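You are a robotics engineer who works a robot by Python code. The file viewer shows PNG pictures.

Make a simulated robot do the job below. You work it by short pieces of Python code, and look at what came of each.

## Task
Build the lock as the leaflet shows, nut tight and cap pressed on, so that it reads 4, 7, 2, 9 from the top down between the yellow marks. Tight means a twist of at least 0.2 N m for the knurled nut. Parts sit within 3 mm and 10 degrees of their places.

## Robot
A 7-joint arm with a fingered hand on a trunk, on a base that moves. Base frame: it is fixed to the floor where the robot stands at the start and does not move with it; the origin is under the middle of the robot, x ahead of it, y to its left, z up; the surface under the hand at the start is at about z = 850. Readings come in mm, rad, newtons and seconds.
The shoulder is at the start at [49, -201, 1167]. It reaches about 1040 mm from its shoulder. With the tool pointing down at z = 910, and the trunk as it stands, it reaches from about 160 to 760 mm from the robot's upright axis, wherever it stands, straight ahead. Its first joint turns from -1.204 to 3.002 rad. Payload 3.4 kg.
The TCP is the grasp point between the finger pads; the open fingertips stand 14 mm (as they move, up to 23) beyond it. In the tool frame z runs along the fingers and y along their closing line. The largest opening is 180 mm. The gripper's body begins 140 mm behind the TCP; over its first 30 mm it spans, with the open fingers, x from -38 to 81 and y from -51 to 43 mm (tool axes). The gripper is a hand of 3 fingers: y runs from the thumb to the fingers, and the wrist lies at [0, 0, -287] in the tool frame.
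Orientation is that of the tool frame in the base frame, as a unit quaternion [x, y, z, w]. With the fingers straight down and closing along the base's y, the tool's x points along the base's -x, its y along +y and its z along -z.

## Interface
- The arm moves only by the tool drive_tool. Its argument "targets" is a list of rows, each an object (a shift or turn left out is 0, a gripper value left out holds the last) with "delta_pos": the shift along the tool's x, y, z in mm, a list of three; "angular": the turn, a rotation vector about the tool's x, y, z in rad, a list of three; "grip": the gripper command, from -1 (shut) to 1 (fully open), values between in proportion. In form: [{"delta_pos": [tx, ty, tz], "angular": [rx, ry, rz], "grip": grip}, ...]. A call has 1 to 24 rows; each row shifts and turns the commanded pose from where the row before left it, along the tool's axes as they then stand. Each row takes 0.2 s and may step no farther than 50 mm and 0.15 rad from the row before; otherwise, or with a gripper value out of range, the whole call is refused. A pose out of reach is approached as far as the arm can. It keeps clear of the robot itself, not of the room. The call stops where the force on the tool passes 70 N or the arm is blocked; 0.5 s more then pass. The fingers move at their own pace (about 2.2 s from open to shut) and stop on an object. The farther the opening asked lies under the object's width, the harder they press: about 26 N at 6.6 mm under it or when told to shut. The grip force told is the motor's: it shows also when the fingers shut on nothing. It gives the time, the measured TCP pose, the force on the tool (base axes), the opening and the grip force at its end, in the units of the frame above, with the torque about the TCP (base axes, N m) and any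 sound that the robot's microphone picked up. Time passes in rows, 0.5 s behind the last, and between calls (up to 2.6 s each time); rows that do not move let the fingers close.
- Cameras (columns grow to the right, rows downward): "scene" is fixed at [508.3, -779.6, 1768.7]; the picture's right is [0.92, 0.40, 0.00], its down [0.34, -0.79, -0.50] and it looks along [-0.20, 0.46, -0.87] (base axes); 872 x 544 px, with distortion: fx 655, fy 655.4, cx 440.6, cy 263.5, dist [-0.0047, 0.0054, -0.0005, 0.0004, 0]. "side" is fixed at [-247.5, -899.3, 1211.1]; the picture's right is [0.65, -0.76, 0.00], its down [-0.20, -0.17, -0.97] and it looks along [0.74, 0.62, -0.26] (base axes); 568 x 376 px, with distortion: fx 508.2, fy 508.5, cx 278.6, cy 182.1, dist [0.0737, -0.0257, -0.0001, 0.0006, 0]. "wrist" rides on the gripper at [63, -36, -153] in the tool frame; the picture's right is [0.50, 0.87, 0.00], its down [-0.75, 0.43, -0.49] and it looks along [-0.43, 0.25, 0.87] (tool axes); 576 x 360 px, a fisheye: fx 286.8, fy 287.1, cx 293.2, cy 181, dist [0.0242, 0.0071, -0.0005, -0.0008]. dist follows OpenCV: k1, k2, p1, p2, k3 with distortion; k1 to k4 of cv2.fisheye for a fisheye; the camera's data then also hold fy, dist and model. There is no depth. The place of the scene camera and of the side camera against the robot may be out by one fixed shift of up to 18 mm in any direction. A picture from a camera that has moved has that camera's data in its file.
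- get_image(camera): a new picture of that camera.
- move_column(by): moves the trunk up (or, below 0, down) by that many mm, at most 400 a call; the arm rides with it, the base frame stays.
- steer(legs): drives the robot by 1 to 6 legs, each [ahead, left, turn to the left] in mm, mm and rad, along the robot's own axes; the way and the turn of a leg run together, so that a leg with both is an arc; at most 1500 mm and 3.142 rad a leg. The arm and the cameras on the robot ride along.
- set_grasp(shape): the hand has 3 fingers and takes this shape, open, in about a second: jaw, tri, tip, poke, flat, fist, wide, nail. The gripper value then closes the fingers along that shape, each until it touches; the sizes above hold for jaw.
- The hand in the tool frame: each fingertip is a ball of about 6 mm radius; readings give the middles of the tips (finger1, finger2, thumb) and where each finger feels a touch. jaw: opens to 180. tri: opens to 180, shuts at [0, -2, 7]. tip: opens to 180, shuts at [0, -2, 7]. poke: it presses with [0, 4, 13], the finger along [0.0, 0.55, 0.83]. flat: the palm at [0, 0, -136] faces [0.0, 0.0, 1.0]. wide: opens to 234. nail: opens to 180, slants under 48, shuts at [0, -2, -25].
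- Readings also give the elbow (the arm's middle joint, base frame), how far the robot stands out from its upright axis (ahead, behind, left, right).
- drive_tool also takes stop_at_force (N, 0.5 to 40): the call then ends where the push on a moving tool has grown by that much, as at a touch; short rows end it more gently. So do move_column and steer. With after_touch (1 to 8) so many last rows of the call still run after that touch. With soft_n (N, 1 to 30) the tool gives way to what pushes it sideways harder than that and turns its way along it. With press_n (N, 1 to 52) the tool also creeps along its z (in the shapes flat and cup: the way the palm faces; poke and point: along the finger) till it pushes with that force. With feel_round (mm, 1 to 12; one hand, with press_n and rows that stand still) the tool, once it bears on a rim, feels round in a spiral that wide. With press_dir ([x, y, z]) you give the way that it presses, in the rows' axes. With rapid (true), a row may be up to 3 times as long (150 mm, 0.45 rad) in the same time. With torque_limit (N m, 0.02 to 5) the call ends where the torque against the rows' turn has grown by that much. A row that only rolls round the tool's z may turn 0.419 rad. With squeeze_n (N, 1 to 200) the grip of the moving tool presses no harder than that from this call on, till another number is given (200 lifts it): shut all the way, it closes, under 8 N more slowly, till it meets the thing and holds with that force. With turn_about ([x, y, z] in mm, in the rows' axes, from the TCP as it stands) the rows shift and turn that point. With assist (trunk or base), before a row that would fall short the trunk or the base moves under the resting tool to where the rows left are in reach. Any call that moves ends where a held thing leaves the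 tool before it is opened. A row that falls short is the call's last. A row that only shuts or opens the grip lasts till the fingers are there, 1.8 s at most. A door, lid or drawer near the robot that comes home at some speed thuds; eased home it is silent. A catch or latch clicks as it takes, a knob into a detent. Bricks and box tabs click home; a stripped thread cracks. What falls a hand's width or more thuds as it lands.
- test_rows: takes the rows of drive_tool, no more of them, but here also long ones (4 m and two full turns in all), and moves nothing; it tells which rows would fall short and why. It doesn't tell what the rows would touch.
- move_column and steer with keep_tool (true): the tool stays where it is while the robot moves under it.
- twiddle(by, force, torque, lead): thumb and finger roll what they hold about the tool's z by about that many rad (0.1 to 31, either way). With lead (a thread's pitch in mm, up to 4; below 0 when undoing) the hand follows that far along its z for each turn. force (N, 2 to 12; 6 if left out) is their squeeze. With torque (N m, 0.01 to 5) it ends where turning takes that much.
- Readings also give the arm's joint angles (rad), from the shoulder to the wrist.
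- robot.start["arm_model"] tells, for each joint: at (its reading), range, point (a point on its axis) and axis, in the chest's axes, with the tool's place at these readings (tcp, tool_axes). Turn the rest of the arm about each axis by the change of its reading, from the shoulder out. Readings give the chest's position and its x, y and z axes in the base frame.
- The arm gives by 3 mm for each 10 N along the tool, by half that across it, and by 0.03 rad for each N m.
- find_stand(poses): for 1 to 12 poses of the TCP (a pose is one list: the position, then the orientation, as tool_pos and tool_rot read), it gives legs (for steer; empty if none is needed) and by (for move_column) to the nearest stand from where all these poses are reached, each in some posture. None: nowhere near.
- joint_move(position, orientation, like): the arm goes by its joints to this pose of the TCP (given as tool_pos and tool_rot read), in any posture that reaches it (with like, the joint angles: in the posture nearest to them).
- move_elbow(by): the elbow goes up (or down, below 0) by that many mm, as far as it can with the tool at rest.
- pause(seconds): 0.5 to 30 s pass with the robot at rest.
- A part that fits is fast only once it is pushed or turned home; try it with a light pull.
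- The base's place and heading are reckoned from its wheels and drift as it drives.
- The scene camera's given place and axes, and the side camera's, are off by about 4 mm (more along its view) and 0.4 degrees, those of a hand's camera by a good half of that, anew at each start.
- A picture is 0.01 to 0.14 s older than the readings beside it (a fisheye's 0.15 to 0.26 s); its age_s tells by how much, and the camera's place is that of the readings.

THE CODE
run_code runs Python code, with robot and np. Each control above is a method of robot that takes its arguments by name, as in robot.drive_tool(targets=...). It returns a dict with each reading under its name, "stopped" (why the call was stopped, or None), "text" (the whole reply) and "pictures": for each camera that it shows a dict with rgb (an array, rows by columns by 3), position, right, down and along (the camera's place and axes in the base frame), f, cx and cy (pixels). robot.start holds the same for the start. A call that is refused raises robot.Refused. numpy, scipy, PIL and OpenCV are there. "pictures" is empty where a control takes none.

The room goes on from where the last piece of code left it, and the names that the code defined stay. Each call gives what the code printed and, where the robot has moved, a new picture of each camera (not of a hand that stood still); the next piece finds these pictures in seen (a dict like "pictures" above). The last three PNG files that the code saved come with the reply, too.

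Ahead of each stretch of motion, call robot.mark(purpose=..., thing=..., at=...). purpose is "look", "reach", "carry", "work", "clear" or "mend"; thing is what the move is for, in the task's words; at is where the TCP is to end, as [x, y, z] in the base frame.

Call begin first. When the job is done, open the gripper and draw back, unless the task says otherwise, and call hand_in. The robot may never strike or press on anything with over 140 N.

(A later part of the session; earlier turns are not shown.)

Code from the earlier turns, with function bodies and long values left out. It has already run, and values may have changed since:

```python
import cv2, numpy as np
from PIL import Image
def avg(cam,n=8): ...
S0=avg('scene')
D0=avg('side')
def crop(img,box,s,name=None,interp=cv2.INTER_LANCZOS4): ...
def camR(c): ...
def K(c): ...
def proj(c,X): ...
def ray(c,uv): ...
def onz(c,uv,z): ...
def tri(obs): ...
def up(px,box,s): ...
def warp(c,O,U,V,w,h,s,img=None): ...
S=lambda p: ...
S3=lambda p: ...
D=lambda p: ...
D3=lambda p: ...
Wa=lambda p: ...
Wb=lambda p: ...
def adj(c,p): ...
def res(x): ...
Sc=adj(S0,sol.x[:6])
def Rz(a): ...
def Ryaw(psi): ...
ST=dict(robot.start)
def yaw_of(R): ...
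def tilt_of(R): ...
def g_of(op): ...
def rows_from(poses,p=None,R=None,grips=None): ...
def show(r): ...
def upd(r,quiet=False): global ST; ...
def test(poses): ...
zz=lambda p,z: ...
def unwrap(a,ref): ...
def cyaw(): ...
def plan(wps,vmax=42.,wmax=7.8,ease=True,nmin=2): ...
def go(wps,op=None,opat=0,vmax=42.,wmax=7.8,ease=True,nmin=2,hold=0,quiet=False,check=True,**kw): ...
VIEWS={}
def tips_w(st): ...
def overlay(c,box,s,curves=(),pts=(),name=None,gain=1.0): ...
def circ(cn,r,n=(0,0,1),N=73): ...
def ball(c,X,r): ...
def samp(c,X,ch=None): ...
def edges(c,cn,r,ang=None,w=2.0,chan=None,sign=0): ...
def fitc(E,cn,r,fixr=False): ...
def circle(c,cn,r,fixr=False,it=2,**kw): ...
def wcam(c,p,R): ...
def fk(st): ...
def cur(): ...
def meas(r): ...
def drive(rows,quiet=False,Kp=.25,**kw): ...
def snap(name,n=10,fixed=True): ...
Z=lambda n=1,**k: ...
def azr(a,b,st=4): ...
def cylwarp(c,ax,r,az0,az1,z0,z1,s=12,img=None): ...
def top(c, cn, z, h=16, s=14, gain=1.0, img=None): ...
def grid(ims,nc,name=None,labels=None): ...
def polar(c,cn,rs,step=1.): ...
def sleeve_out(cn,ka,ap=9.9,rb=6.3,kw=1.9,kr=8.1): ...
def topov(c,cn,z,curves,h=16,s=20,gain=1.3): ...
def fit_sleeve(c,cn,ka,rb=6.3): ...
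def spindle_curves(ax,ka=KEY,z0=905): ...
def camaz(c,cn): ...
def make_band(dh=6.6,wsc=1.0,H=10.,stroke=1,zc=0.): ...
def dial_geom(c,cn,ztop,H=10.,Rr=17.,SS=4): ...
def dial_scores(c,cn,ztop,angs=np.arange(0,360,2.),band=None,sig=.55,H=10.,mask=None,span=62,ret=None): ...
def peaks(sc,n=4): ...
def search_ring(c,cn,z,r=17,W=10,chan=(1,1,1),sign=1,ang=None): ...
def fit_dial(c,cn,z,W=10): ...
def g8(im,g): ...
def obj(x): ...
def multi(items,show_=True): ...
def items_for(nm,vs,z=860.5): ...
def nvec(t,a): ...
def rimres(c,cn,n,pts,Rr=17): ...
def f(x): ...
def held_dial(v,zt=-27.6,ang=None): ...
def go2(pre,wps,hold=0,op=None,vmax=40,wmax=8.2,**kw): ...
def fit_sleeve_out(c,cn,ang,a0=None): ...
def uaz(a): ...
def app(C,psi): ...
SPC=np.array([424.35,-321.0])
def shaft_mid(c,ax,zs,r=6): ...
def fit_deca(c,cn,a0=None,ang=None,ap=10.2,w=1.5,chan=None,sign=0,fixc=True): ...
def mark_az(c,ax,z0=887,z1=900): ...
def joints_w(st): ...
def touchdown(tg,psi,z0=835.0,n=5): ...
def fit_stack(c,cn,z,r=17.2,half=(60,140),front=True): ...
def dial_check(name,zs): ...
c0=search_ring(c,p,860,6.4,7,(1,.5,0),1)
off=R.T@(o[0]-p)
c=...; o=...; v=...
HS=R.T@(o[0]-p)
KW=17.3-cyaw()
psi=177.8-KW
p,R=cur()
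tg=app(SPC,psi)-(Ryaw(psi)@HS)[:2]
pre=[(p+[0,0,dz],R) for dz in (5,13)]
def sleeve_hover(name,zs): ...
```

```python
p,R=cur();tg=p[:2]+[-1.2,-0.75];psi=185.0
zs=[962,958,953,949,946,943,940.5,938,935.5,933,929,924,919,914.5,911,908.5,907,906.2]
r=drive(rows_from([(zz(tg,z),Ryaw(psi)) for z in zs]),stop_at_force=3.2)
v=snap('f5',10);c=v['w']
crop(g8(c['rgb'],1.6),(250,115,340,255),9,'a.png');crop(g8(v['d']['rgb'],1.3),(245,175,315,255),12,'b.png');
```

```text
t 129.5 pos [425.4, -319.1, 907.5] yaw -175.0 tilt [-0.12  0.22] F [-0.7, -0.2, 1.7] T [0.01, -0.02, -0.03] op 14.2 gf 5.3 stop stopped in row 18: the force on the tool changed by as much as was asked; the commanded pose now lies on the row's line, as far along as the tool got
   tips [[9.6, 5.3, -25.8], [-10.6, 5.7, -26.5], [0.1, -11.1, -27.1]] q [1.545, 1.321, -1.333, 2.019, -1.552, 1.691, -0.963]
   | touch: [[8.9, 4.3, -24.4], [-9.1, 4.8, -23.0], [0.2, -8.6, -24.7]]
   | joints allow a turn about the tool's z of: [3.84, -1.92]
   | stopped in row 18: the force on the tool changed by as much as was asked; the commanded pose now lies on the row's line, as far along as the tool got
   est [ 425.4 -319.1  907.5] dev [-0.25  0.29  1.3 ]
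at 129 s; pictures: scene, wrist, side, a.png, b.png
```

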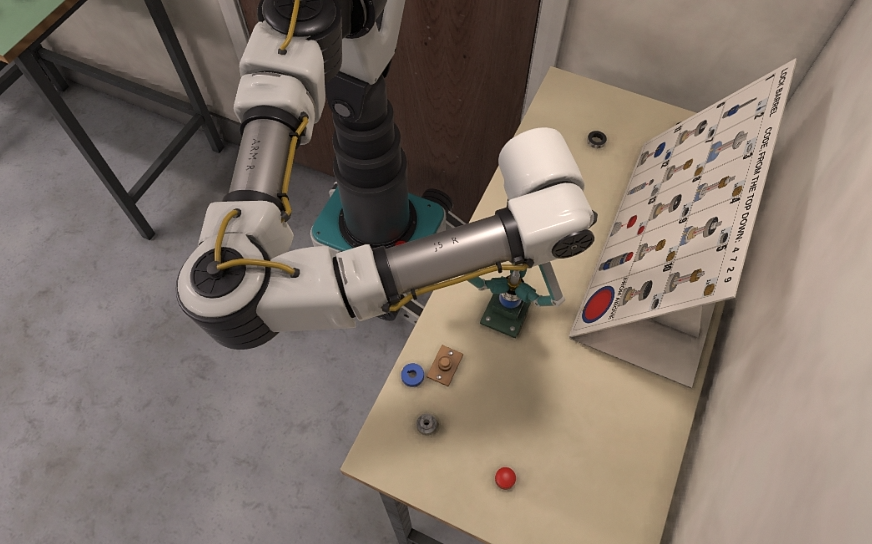

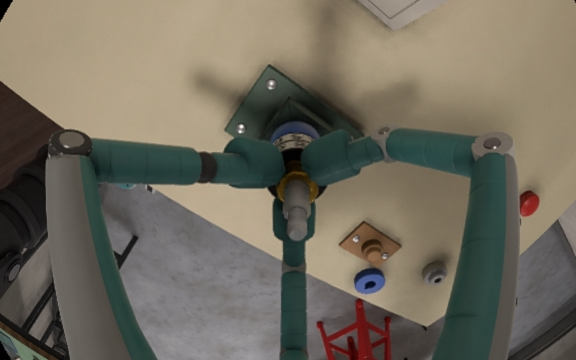

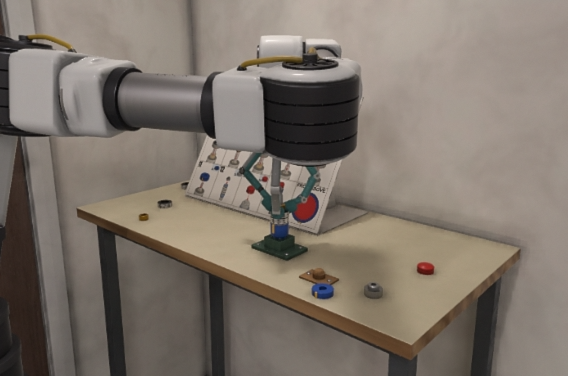

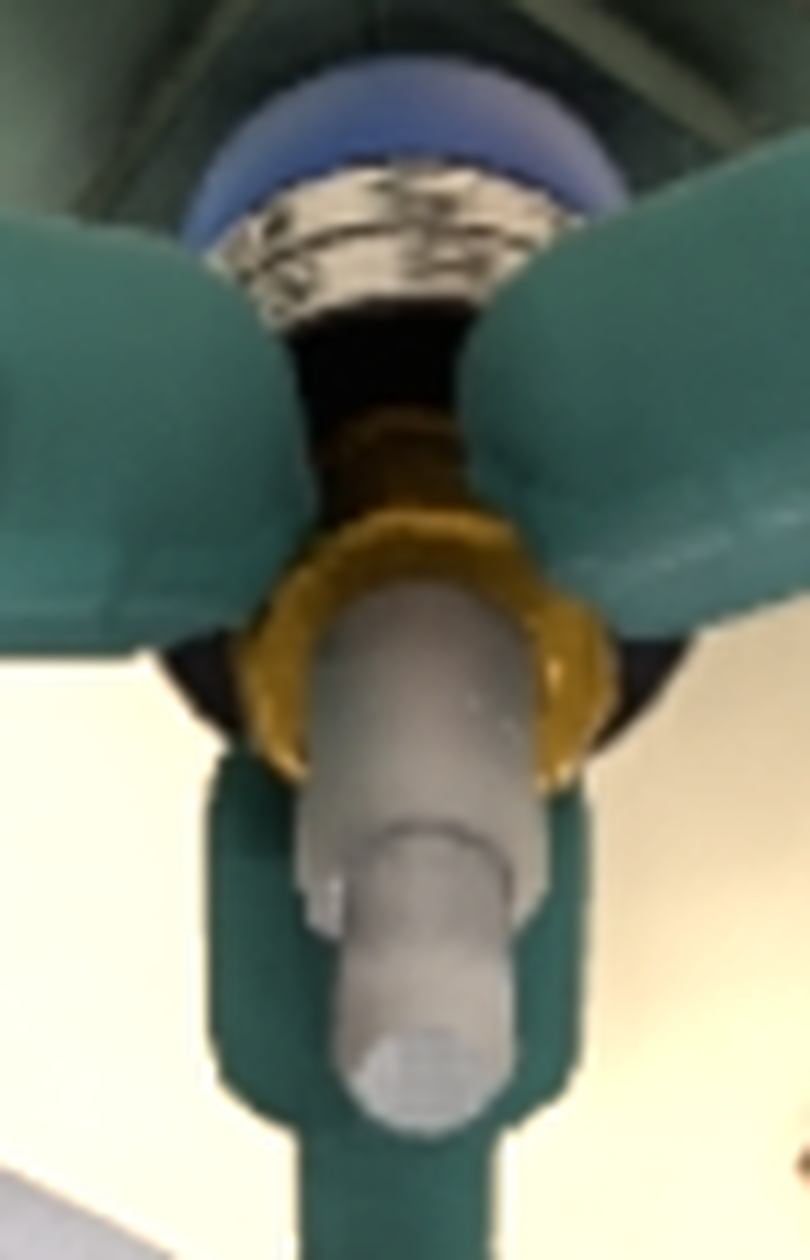

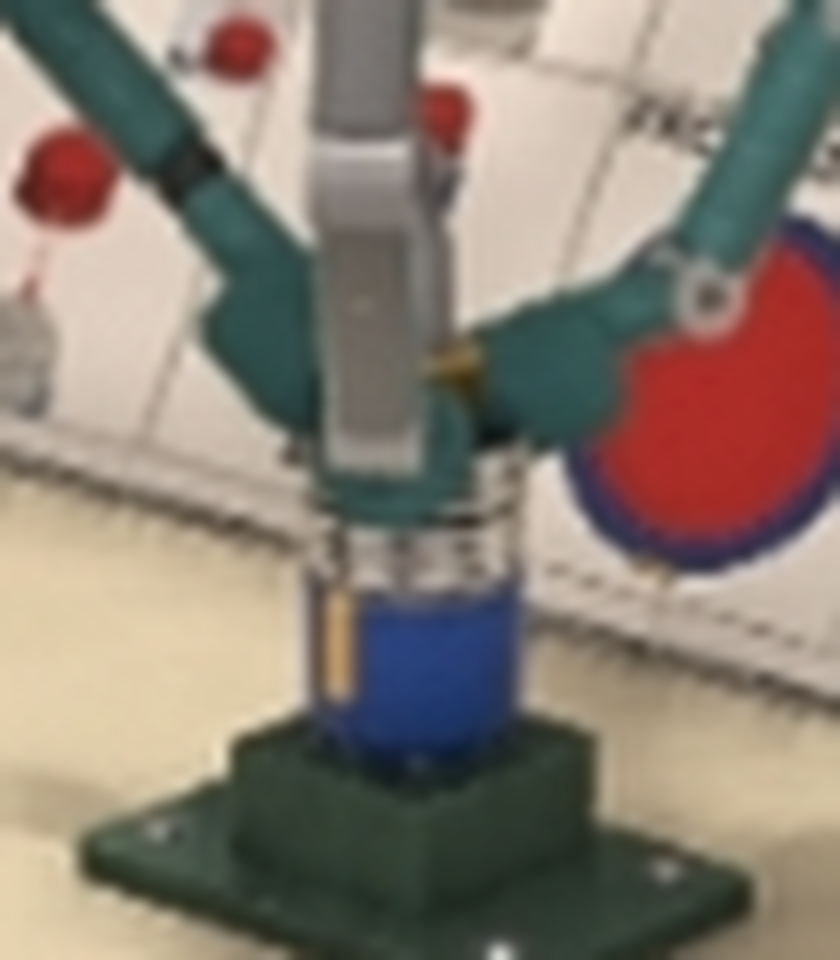

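```python
print('table left edge',onz(Sc,(556,68),852),onz(Sc,(690,110),852))
print('door foot',onz(Sc,(290,164),0),onz(Sc,(328,174),0),'baseboard',onz(Sc,(200,132),0),onz(Sc,(268,155),0))
print('table right/back',onz(Sc,(343,470),852),onz(Sc,(715,320),852))
crop(g8(S0['rgb'],1.3),(500,0,872,260),3.5,'a.png')
c=VIEWS['f1']['w'];crop(g8(c['rgb'],1.8),(230,290,330,360),10,'b.png')
crop(g8(D0['rgb'],1.3),(0,0,300,376),3.5,'c.png');
```

```text
table left edge [325.11 205.78 852.  ] [591.72 202.93 852.  ]
door foot [-525.73  312.75    0.  ] [-386.28  327.23   -0.  ] baseboard [-888.16  309.31    0.  ] [-614.97  316.41    0.  ]
table right/back [ 301.37 -646.77  852.  ] [ 725.   -213.71  852.  ]
at 129 s; pictures: a.png, b.png, c.png
```

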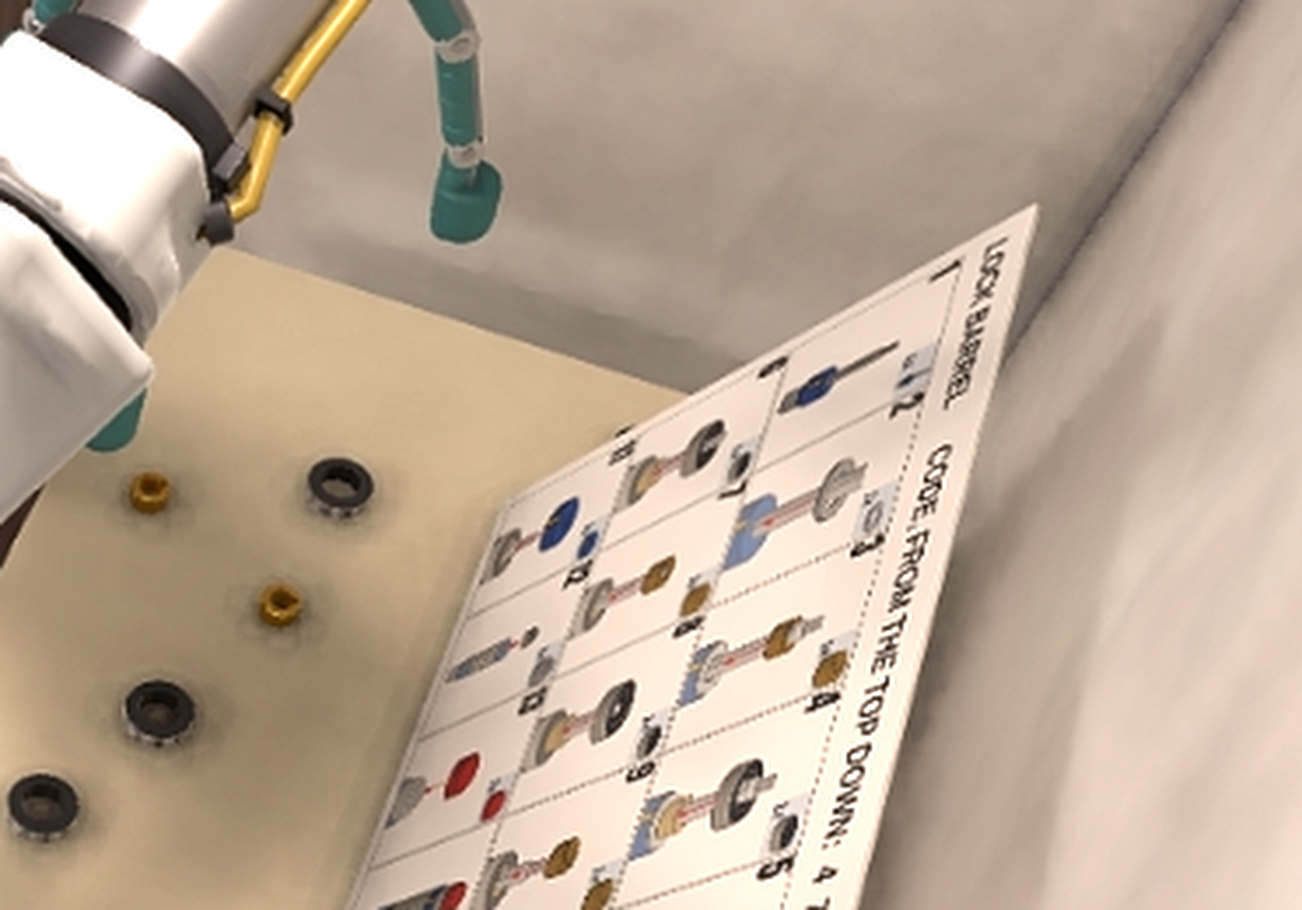

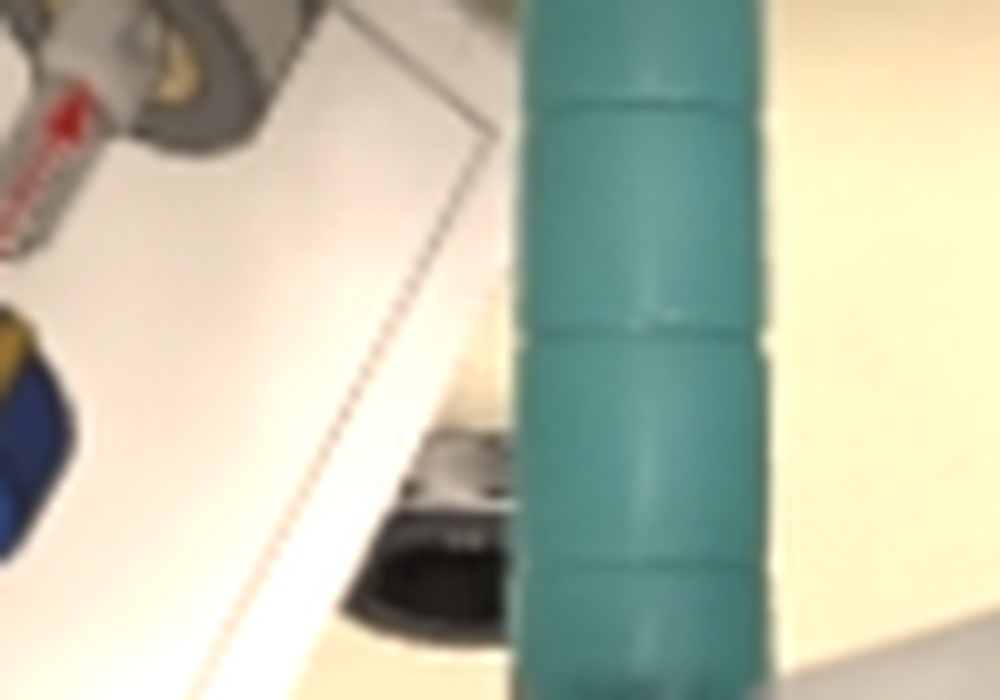

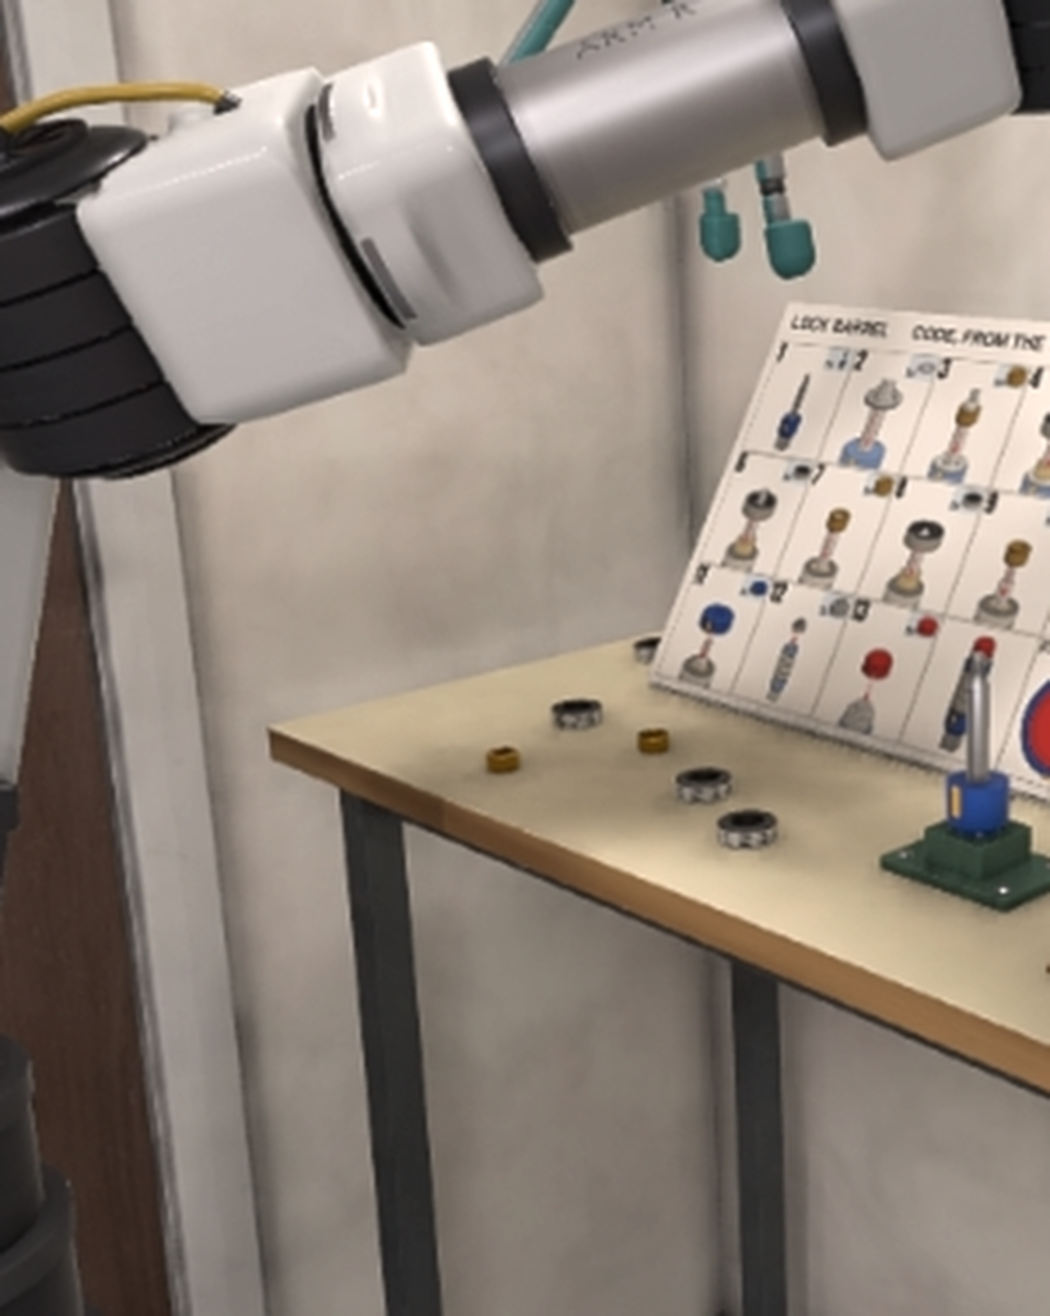

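```python
v=snap('g0',6)
Image.fromarray(v['s']['rgb']).save('a.png');Image.fromarray(v['d']['rgb']).save('b.png');Image.fromarray(v['w']['rgb']).save('c.png')
print(v['st'].keys())
```

```text
dict_keys(['stopped', 'text', 'time', 'tool_pos', 'tool_rot', 'wrist_force', 'torque', 'opening', 'grasp_force', 'shape', 'fingertips', 'touch', 'joint angles', 'elbow', "joints allow a turn about the tool's z of", 'trunk travel left (down, up)', 'robot x, y, heading', 'stands out', 'chest position', 'chest axes', 'stopped in row 18', 'dev'])
at 129 s; pictures: a.png, b.png, c.png
```

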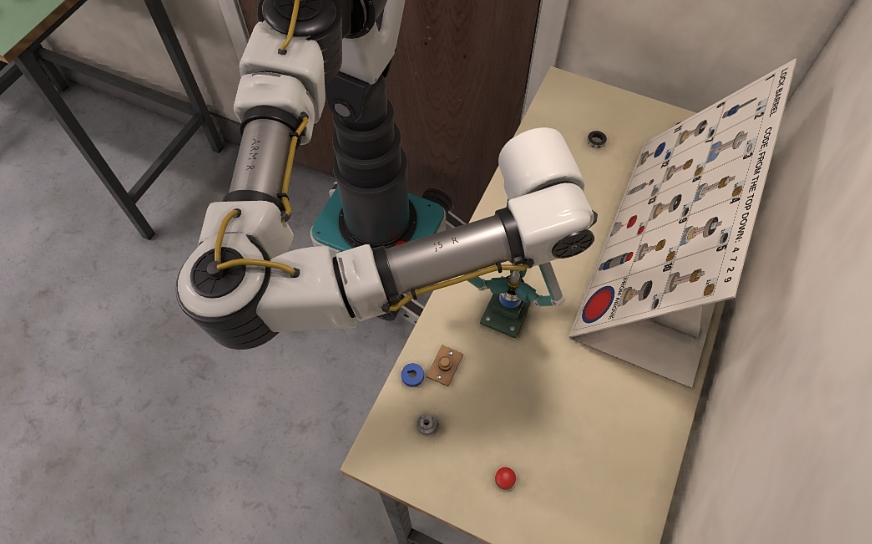

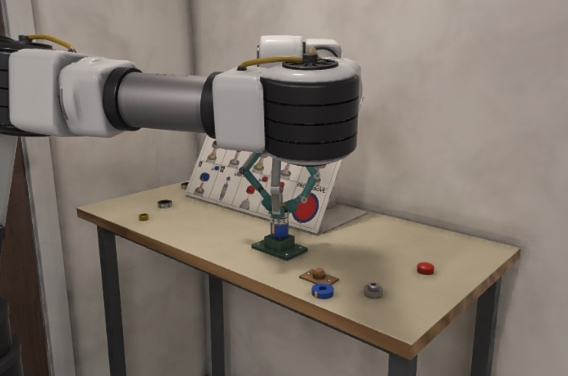

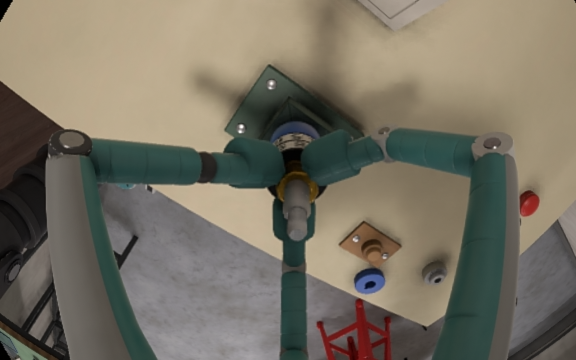

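```python
p,R=cur()
robot.mark(purpose='clear',thing='third brass sleeve',at=[float(p[0]),float(p[1]),968.])
drive(Z(1,grip=g_of(30)),quiet=True)
print(ST['opening'],ST['tool_pos'],ST['wrist_force'])
p,R=cur()
D3=np.array([454.,60.]);psi=110
tg=app(D3,psi)
pre=[(np.r_[p[:2],z],R) for z in (p[2]+10,p[2]+32,p[2]+60)]
robot.mark(purpose='reach',thing='third dial',at=[float(tg[0]),float(tg[1]),868.])
r=go2(pre,[([p[0]+3,p[1]+45,985],178),([tg[0]-4,tg[1]-70,930],122),(zz(tg,868),psi)],hold=2,op=None)
```

```text
31.7 [426.8, -319.5, 907.9] [0.3, 0.0, 0.9]
t 134.8 pos [453.9, 57.5, 868.7] yaw 110.0 tilt [ 0.22 -0.29] F [0.2, 0.2, 0.4] T [-0.03, -0.02, 0.04] op 30.3 gf 0.0 stop None
   tips [[18.9, 10.7, -23.7], [-18.4, 11.0, -24.7], [-0.1, -22.0, -25.2]] q [1.58, 0.323, -1.487, 1.726, -1.653, 1.648, 1.047]
   | mean force: [0.22, 0.16, 0.08]
   | joints allow a turn about the tool's z of: [1.92, -4.014]
   est [455.35  58.22 868.17] dev [-1.94 -0.96  0.7 ]
at 135 s; pictures: scene, wrist, side
```

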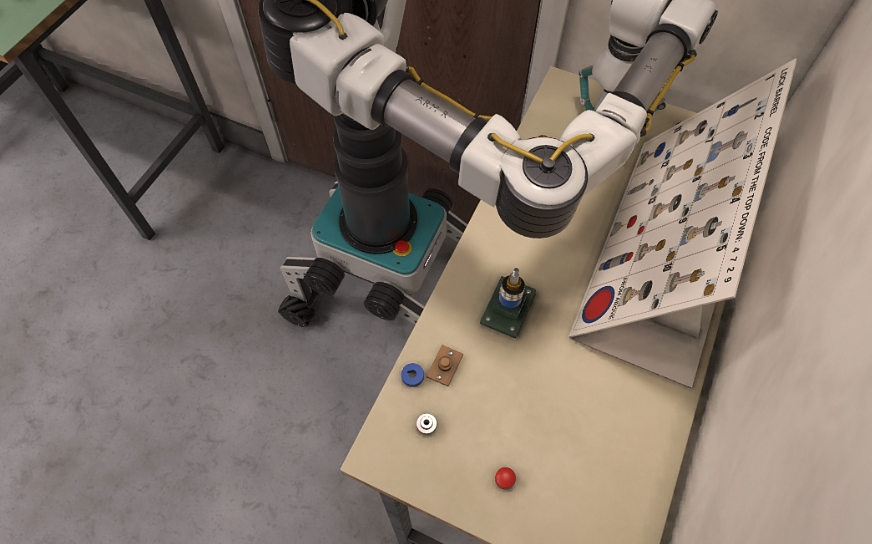

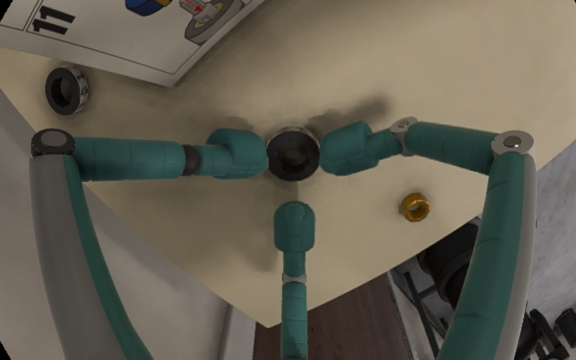

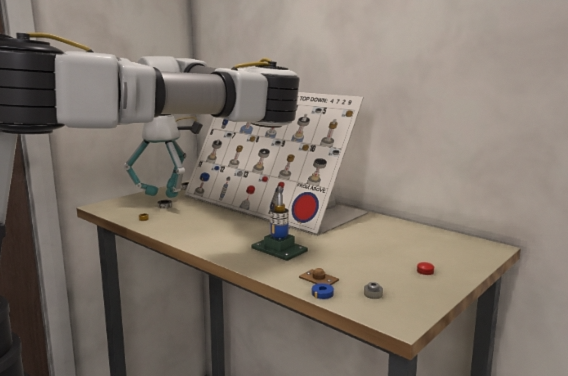

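```python
v=snap('g1',24);c=v['w']
f3=fit_dial(c,[454,60],859.6);print('d3',f3)
print(fit_deca(c,f3[0],ap=10.5,fixc=True))
f4=fit_dial(c,[591,142],859.6,W=14);print('d4',f4)
try: print(fit_deca(c,f4[0],ap=10.5,fixc=True))
except Exception as e: print(e)
multi([('d3',c,f3[0])]);multi([('d4',c,f4[0])])
a=overlay(c,(255,110,335,190),8,[circ(f3[0],f3[1])],gain=2.2)
b=overlay(c,(28,50,108,130),8,[],gain=2.5)
Image.fromarray(np.hstack([a,b])).save('a.png')
cz=camaz(c,f4[0]);print('cam az from d4',cz)
Image.fromarray(g8(cylwarp(c,f4[0],17,cz-80,cz+80,847,862,s=16),2.5)).save('b.png')
```

```text
d3 (array([454.65,  59.61, 859.6 ]), np.float64(17.164715522940018), np.float64(0.14620074317742038))
(np.float64(14.3), array([10.43, -0.44,  0.25]), np.float64(0.171))
d4 (array([597.86, 147.04, 859.6 ]), np.float64(17.345012315062604), np.float64(0.18878252578002375))
(np.float64(3.4), array([10.43,  0.42,  0.75]), np.float64(0.107))
   d3 [(226.0, 0.68), (190.0, 0.67), (264.0, 0.65), (120.0, 0.64)]
sum [(226.0, 0.63), (190.0, 0.58), (264.0, 0.55), (120.0, 0.52)]
   d4 [(218.0, 0.73), (4.0, 0.69), (40.0, 0.63), (110.0, 0.61)]
sum [(218.0, 0.76), (4.0, 0.64), (40.0, 0.51), (110.0, 0.46)]
cam az from d4 237.26267148173457
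at 135 s; pictures: a.png, b.png
```

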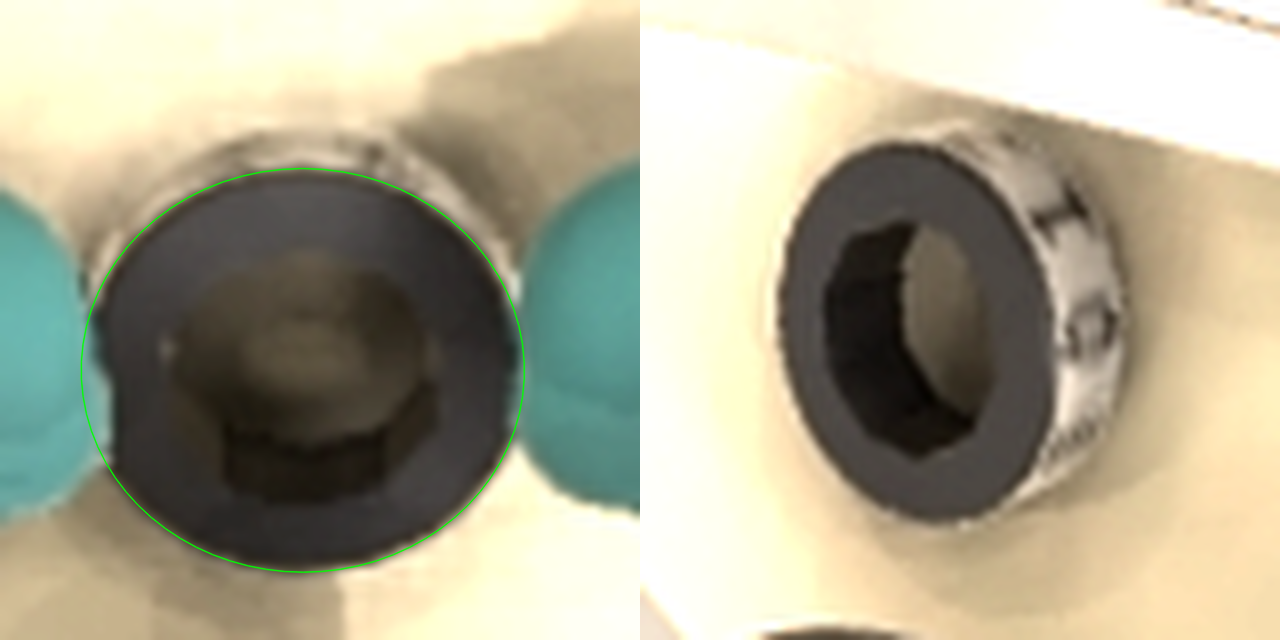

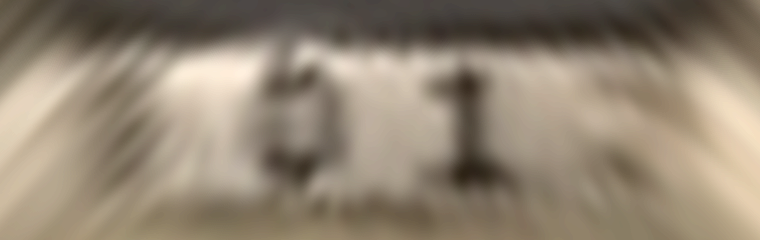

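```python
def touchdown(tg,psi,z0=835.0,n=5,op=None):
    p=cur()[0]
    go([(zz(tg,max(z0+8,min(p[2]-6,z0+22))),psi),(zz(tg,z0),psi)],vmax=12,quiet=True,op=op)
    for k in range(3):
        r=drive(Z(n),press_n=3)
        if r['wrist_force'][2]>1.5 and 'touch' in r['text']: break
        n=4
    return r
tg=f3[0][:2].copy()
robot.mark(purpose='reach',thing='third dial',at=[float(tg[0]),float(tg[1]),832.])
r=touchdown(tg,110,834,op=45)
v=snap('g2',16);c=v['w'];p,R=v['est']
f=fit_dial(c,tg,859.6,W=5);print(f,'off',f[0][:2]-p[:2],'tool',R.T@(f[0]-p))
overlay(c,(215,110,375,270),5,[circ(f[0],f[1])],name='a.png',gain=2.0)
```

```text
t 137.6 pos [456.2, 60.7, 831.3] yaw 110.0 tilt [ 0.44 -0.17] F [0.2, -0.6, 3.5] T [0.05, -0.08, -0.02] op 44.6 gf 0.0 stop None
   tips [[25.3, 14.4, -24.6], [-25.9, 15.5, -25.1], [-0.2, -27.6, -25.1]] q [1.531, 0.321, -1.52, 1.717, -1.709, 1.6, 1.042]
   | mean force: [-0.2, 0.04, 1.98]
   | touch: [-, [-22.2, 12.6, -17.6], [-0.5, -27.6, -17.7]]
   | joints allow a turn about the tool's z of: [2.094, -4.014]
   est [456.2  60.7 831.3] dev [ 1.24  1.14 -2.78]
(array([454.9 ,  59.89, 859.6 ]), np.float64(17.32507933974359), np.float64(0.10045114988306025)) off [-1.3  -0.81] tool [  0.39   1.43 -28.3 ]
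at 138 s; pictures: scene, wrist, side, a.png
```

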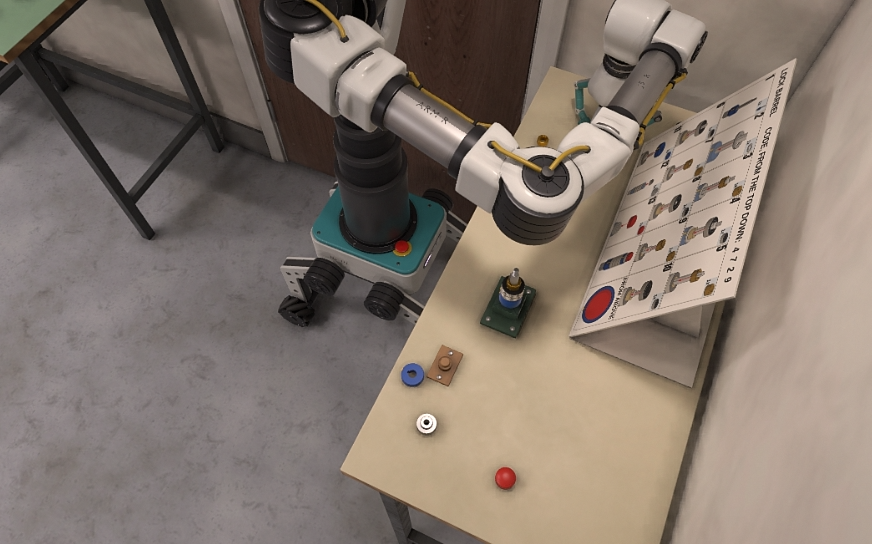

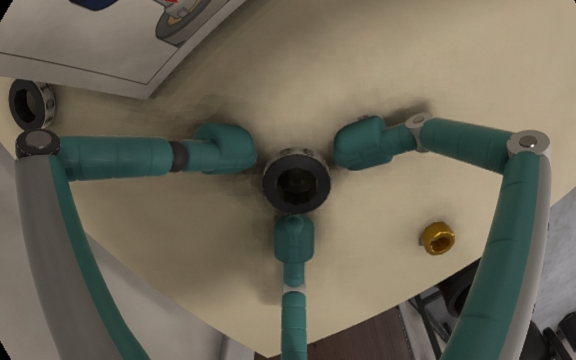

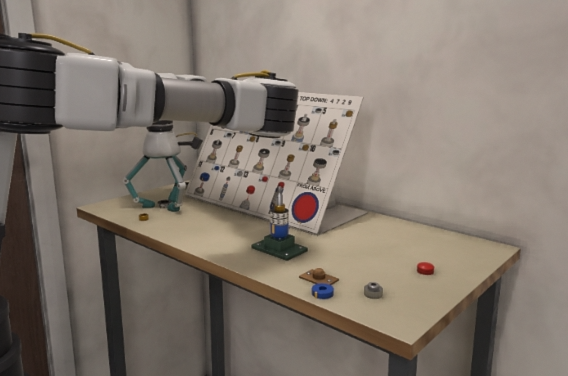

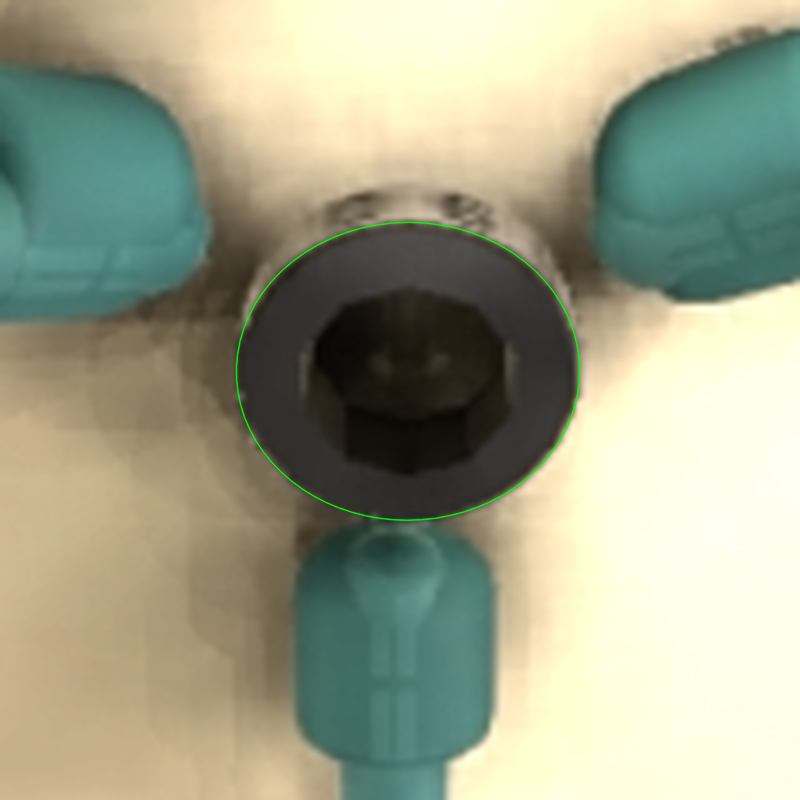

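```python
robot.mark(purpose='reach',thing='third dial',at=[float(x) for x in cur()[0]])
r=drive(Z(3,grip=-1),press_n=3,squeeze_n=6)
v=snap('g3',20);c=v['w'];p,R=v['est']
h=held_dial(v,-28);print(h, 'yaw',cyaw())
overlay(c,(245,130,345,230),8,[circ(h[0][0],h[0][1])],name='a.png',gain=2.2)
```

```text
t 138.8 pos [455.3, 59.9, 831.6] yaw 110.0 tilt [ 0.22 -0.29] F [-0.2, 0.2, 0.8] T [0.02, -0.01, -0.02] op 31.2 gf 5.7 stop None
   tips [[18.8, 10.7, -25.1], [-18.7, 9.4, -26.3], [-0.5, -19.7, -25.8]] q [1.531, 0.321, -1.522, 1.719, -1.709, 1.6, 1.042]
   | mean force: [1.17, 0.43, 3.17]
   | touch: [[15.4, 9.0, -25.2], [-14.8, 9.6, -26.1], [-1.6, -15.2, -27.1]]
   | joints allow a turn about the tool's z of: [2.094, -4.014]
   est [455.3  59.9 831.6] dev [-0.9 -0.8  0.3]
((array([454.95,  58.89, 859.6 ]), np.float64(17.336375851462215), np.float64(0.09600609333539367)), array([  0.93,   0.61, -28.  ]), (np.float64(16.2), array([10.53, -0.36,  0.4 ]), np.float64(0.117))) yaw 110.02551578271726
at 139 s; pictures: scene, wrist, side, a.png
```

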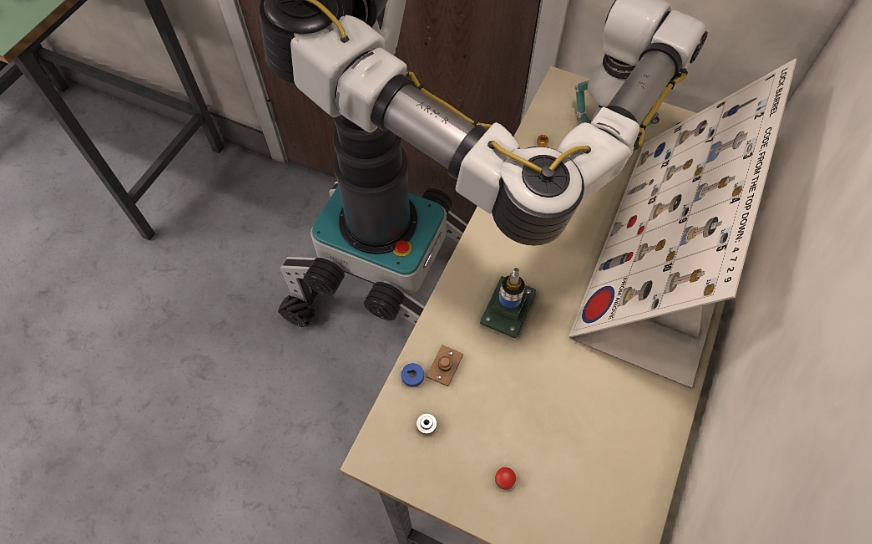

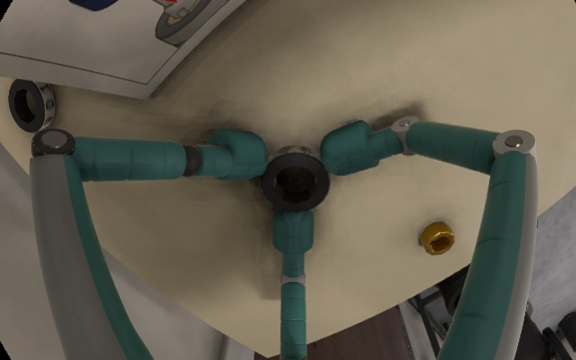

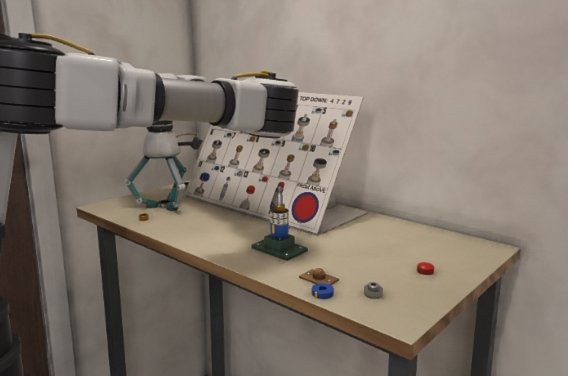

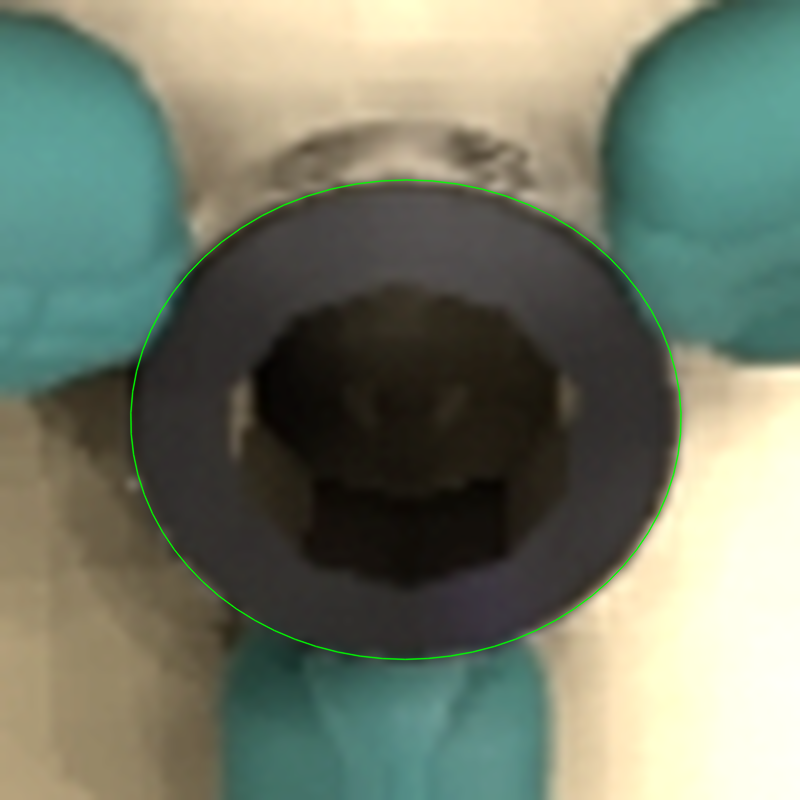

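```python
HS=h[1].copy();psi=110.0-54.4
p,R=cur()
tg=app(SPC,psi)-(Ryaw(psi)@HS)[:2]
robot.mark(purpose='carry',thing='third dial (7)',at=[float(tg[0]),float(tg[1]),907.5])
pre=[(p+[0,0,dz],R) for dz in (5,13)]
r=go2(pre,[([p[0]-2,p[1]-30,885],106),([tg[0]+4,tg[1]+70,968],psi+9),(zz(tg,965),psi)],hold=2)
v=snap('g4',20);c=v['w'];p,R=v['est']
h=held_dial(v,-28);print(h)
s_=fit_stack(c,tg,926,half=(60,120));print('stack',s_,'diff',s_[0][:2]-h[0][0][:2])
overlay(c,(245,80,345,230),7,[circ(h[0][0],h[0][1]),circ(s_[0],s_[1])]+spindle_curves(s_[0],z0=904.7)[1:4],name='a.png',gain=2.0)
```

```text
t 142.4 pos [423.3, -322.9, 963.2] yaw 55.4 tilt [0. 0.] F [0.2, 0.2, 0.7] T [-0.02, -0.01, 0.01] op 31.2 gf 5.8 stop None
   tips [[18.8, 10.7, -25.1], [-18.7, 9.4, -26.3], [-0.5, -19.7, -25.8]] q [1.642, 1.311, -1.295, 2.0, -1.478, 1.803, 1.302]
   | mean force: [-0.21, -0.47, 0.15]
   | touch: [[15.3, 8.7, -24.8], [-13.6, 8.9, -26.3], [0.7, -15.8, -26.2]]
   | joints allow a turn about the tool's z of: [1.745, -4.189]
   est [ 424.72 -322.95  964.55] dev [-1.89  0.07 -1.8 ]
((array([ 423.98, -322.83,  992.55]), np.float64(17.504915356038584), np.float64(0.052641087480200355)), array([  0.32,   0.68, -28.  ]), (np.float64(32.7), array([10.82,  0.02,  0.55]), np.float64(0.144)))
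stack (array([ 426.09, -321.98,  926.  ]), np.float64(17.149620279212076), np.float64(0.09721845145788599)) diff [2.11 0.85]
at 142 s; pictures: scene, wrist, side, a.png
```

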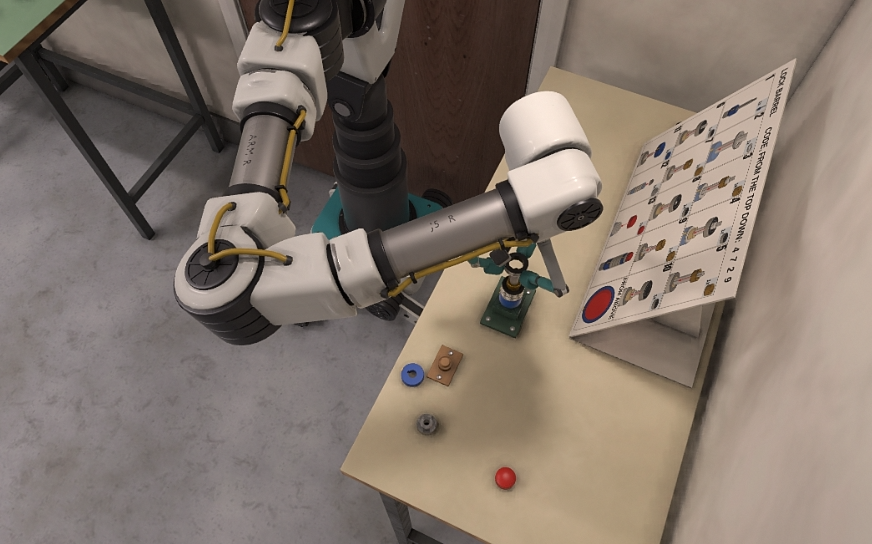

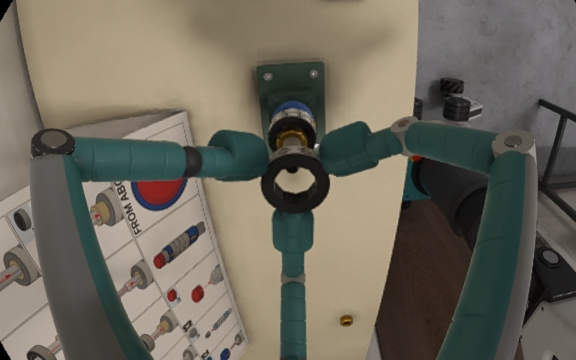

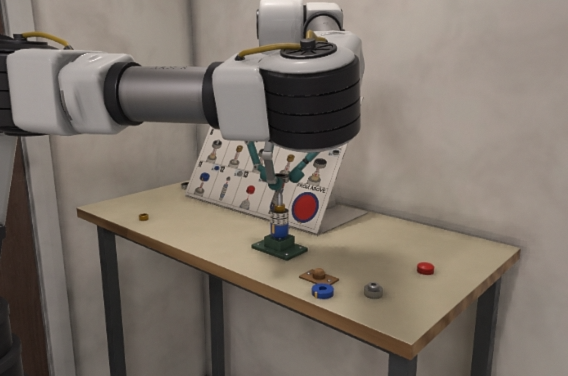

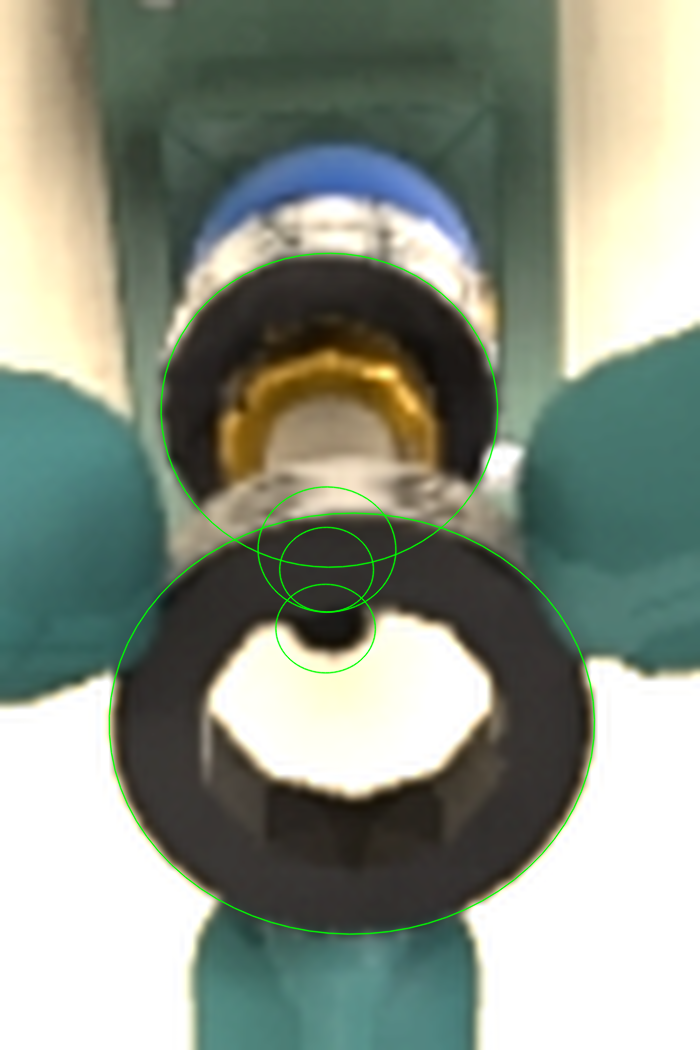

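```python
d=s_[0][:2]-h[0][0][:2];p,R=cur();psi=cyaw()+1.0
tg=p[:2]+0.7*d
robot.mark(purpose='carry',thing='third dial (7)',at=[float(tg[0]),float(tg[1]),907.5])
r=go([(zz(tg,950),psi),(zz(tg,920.8),psi)],vmax=16,hold=2)
h=dial_check('g5',936)
```

```text
t 144.1 pos [424.7, -323.6, 918.7] yaw 56.5 tilt [0. 0.] F [-0.3, 0.3, -0.2] T [-0.02, 0.01, -0.01] op 31.2 gf 6.0 stop None
   tips [[18.8, 10.7, -25.1], [-18.7, 9.4, -26.3], [-0.5, -19.7, -25.8]] q [1.562, 1.323, -1.326, 2.016, -1.538, 1.712, 1.274]
   | mean force: [0.4, 0.1, -0.14]
   | touch: [[15.1, 8.8, -25.1], [-14.3, 9.4, -25.7], [0.2, -16.6, -25.9]]
   | joints allow a turn about the tool's z of: [1.745, -4.189]
   est [ 425.82 -322.67  920.27] dev [-1.5  -1.24 -2.1 ]
((array([ 425.07, -322.58,  948.27]), np.float64(17.49620158371003), np.float64(0.09062661855143261)), array([  0.34,   0.67, -28.  ]), (np.float64(32.7), array([10.  ,  0.18,  0.26]), np.float64(0.309)))
lower dial front edge (array([ 425.35, -321.56,  926.  ]), 17.15, np.float64(0.09048090219215865)) radial offset (toward camera) -1.03
([(np.float64(942.2749999999999), np.float64(0.15), np.float64(6.35)), (np.float64(945.2749999999999), np.float64(-0.87), np.float64(5.18)), (np.float64(948.2749999999999), np.float64(-0.12), np.float64(5.83)), (np.float64(951.2749999999999), np.float64(-1.17), np.float64(6.83)), (np.float64(954.2749999999999), np.float64(-1.0), np.float64(7.0)), (np.float64(957.2749999999999), np.float64(-1.02), np.float64(6.98))], array([ 1.  , -0.05,  0.  ]))
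at 144 s; pictures: scene, wrist, side, a.png, b.png
```

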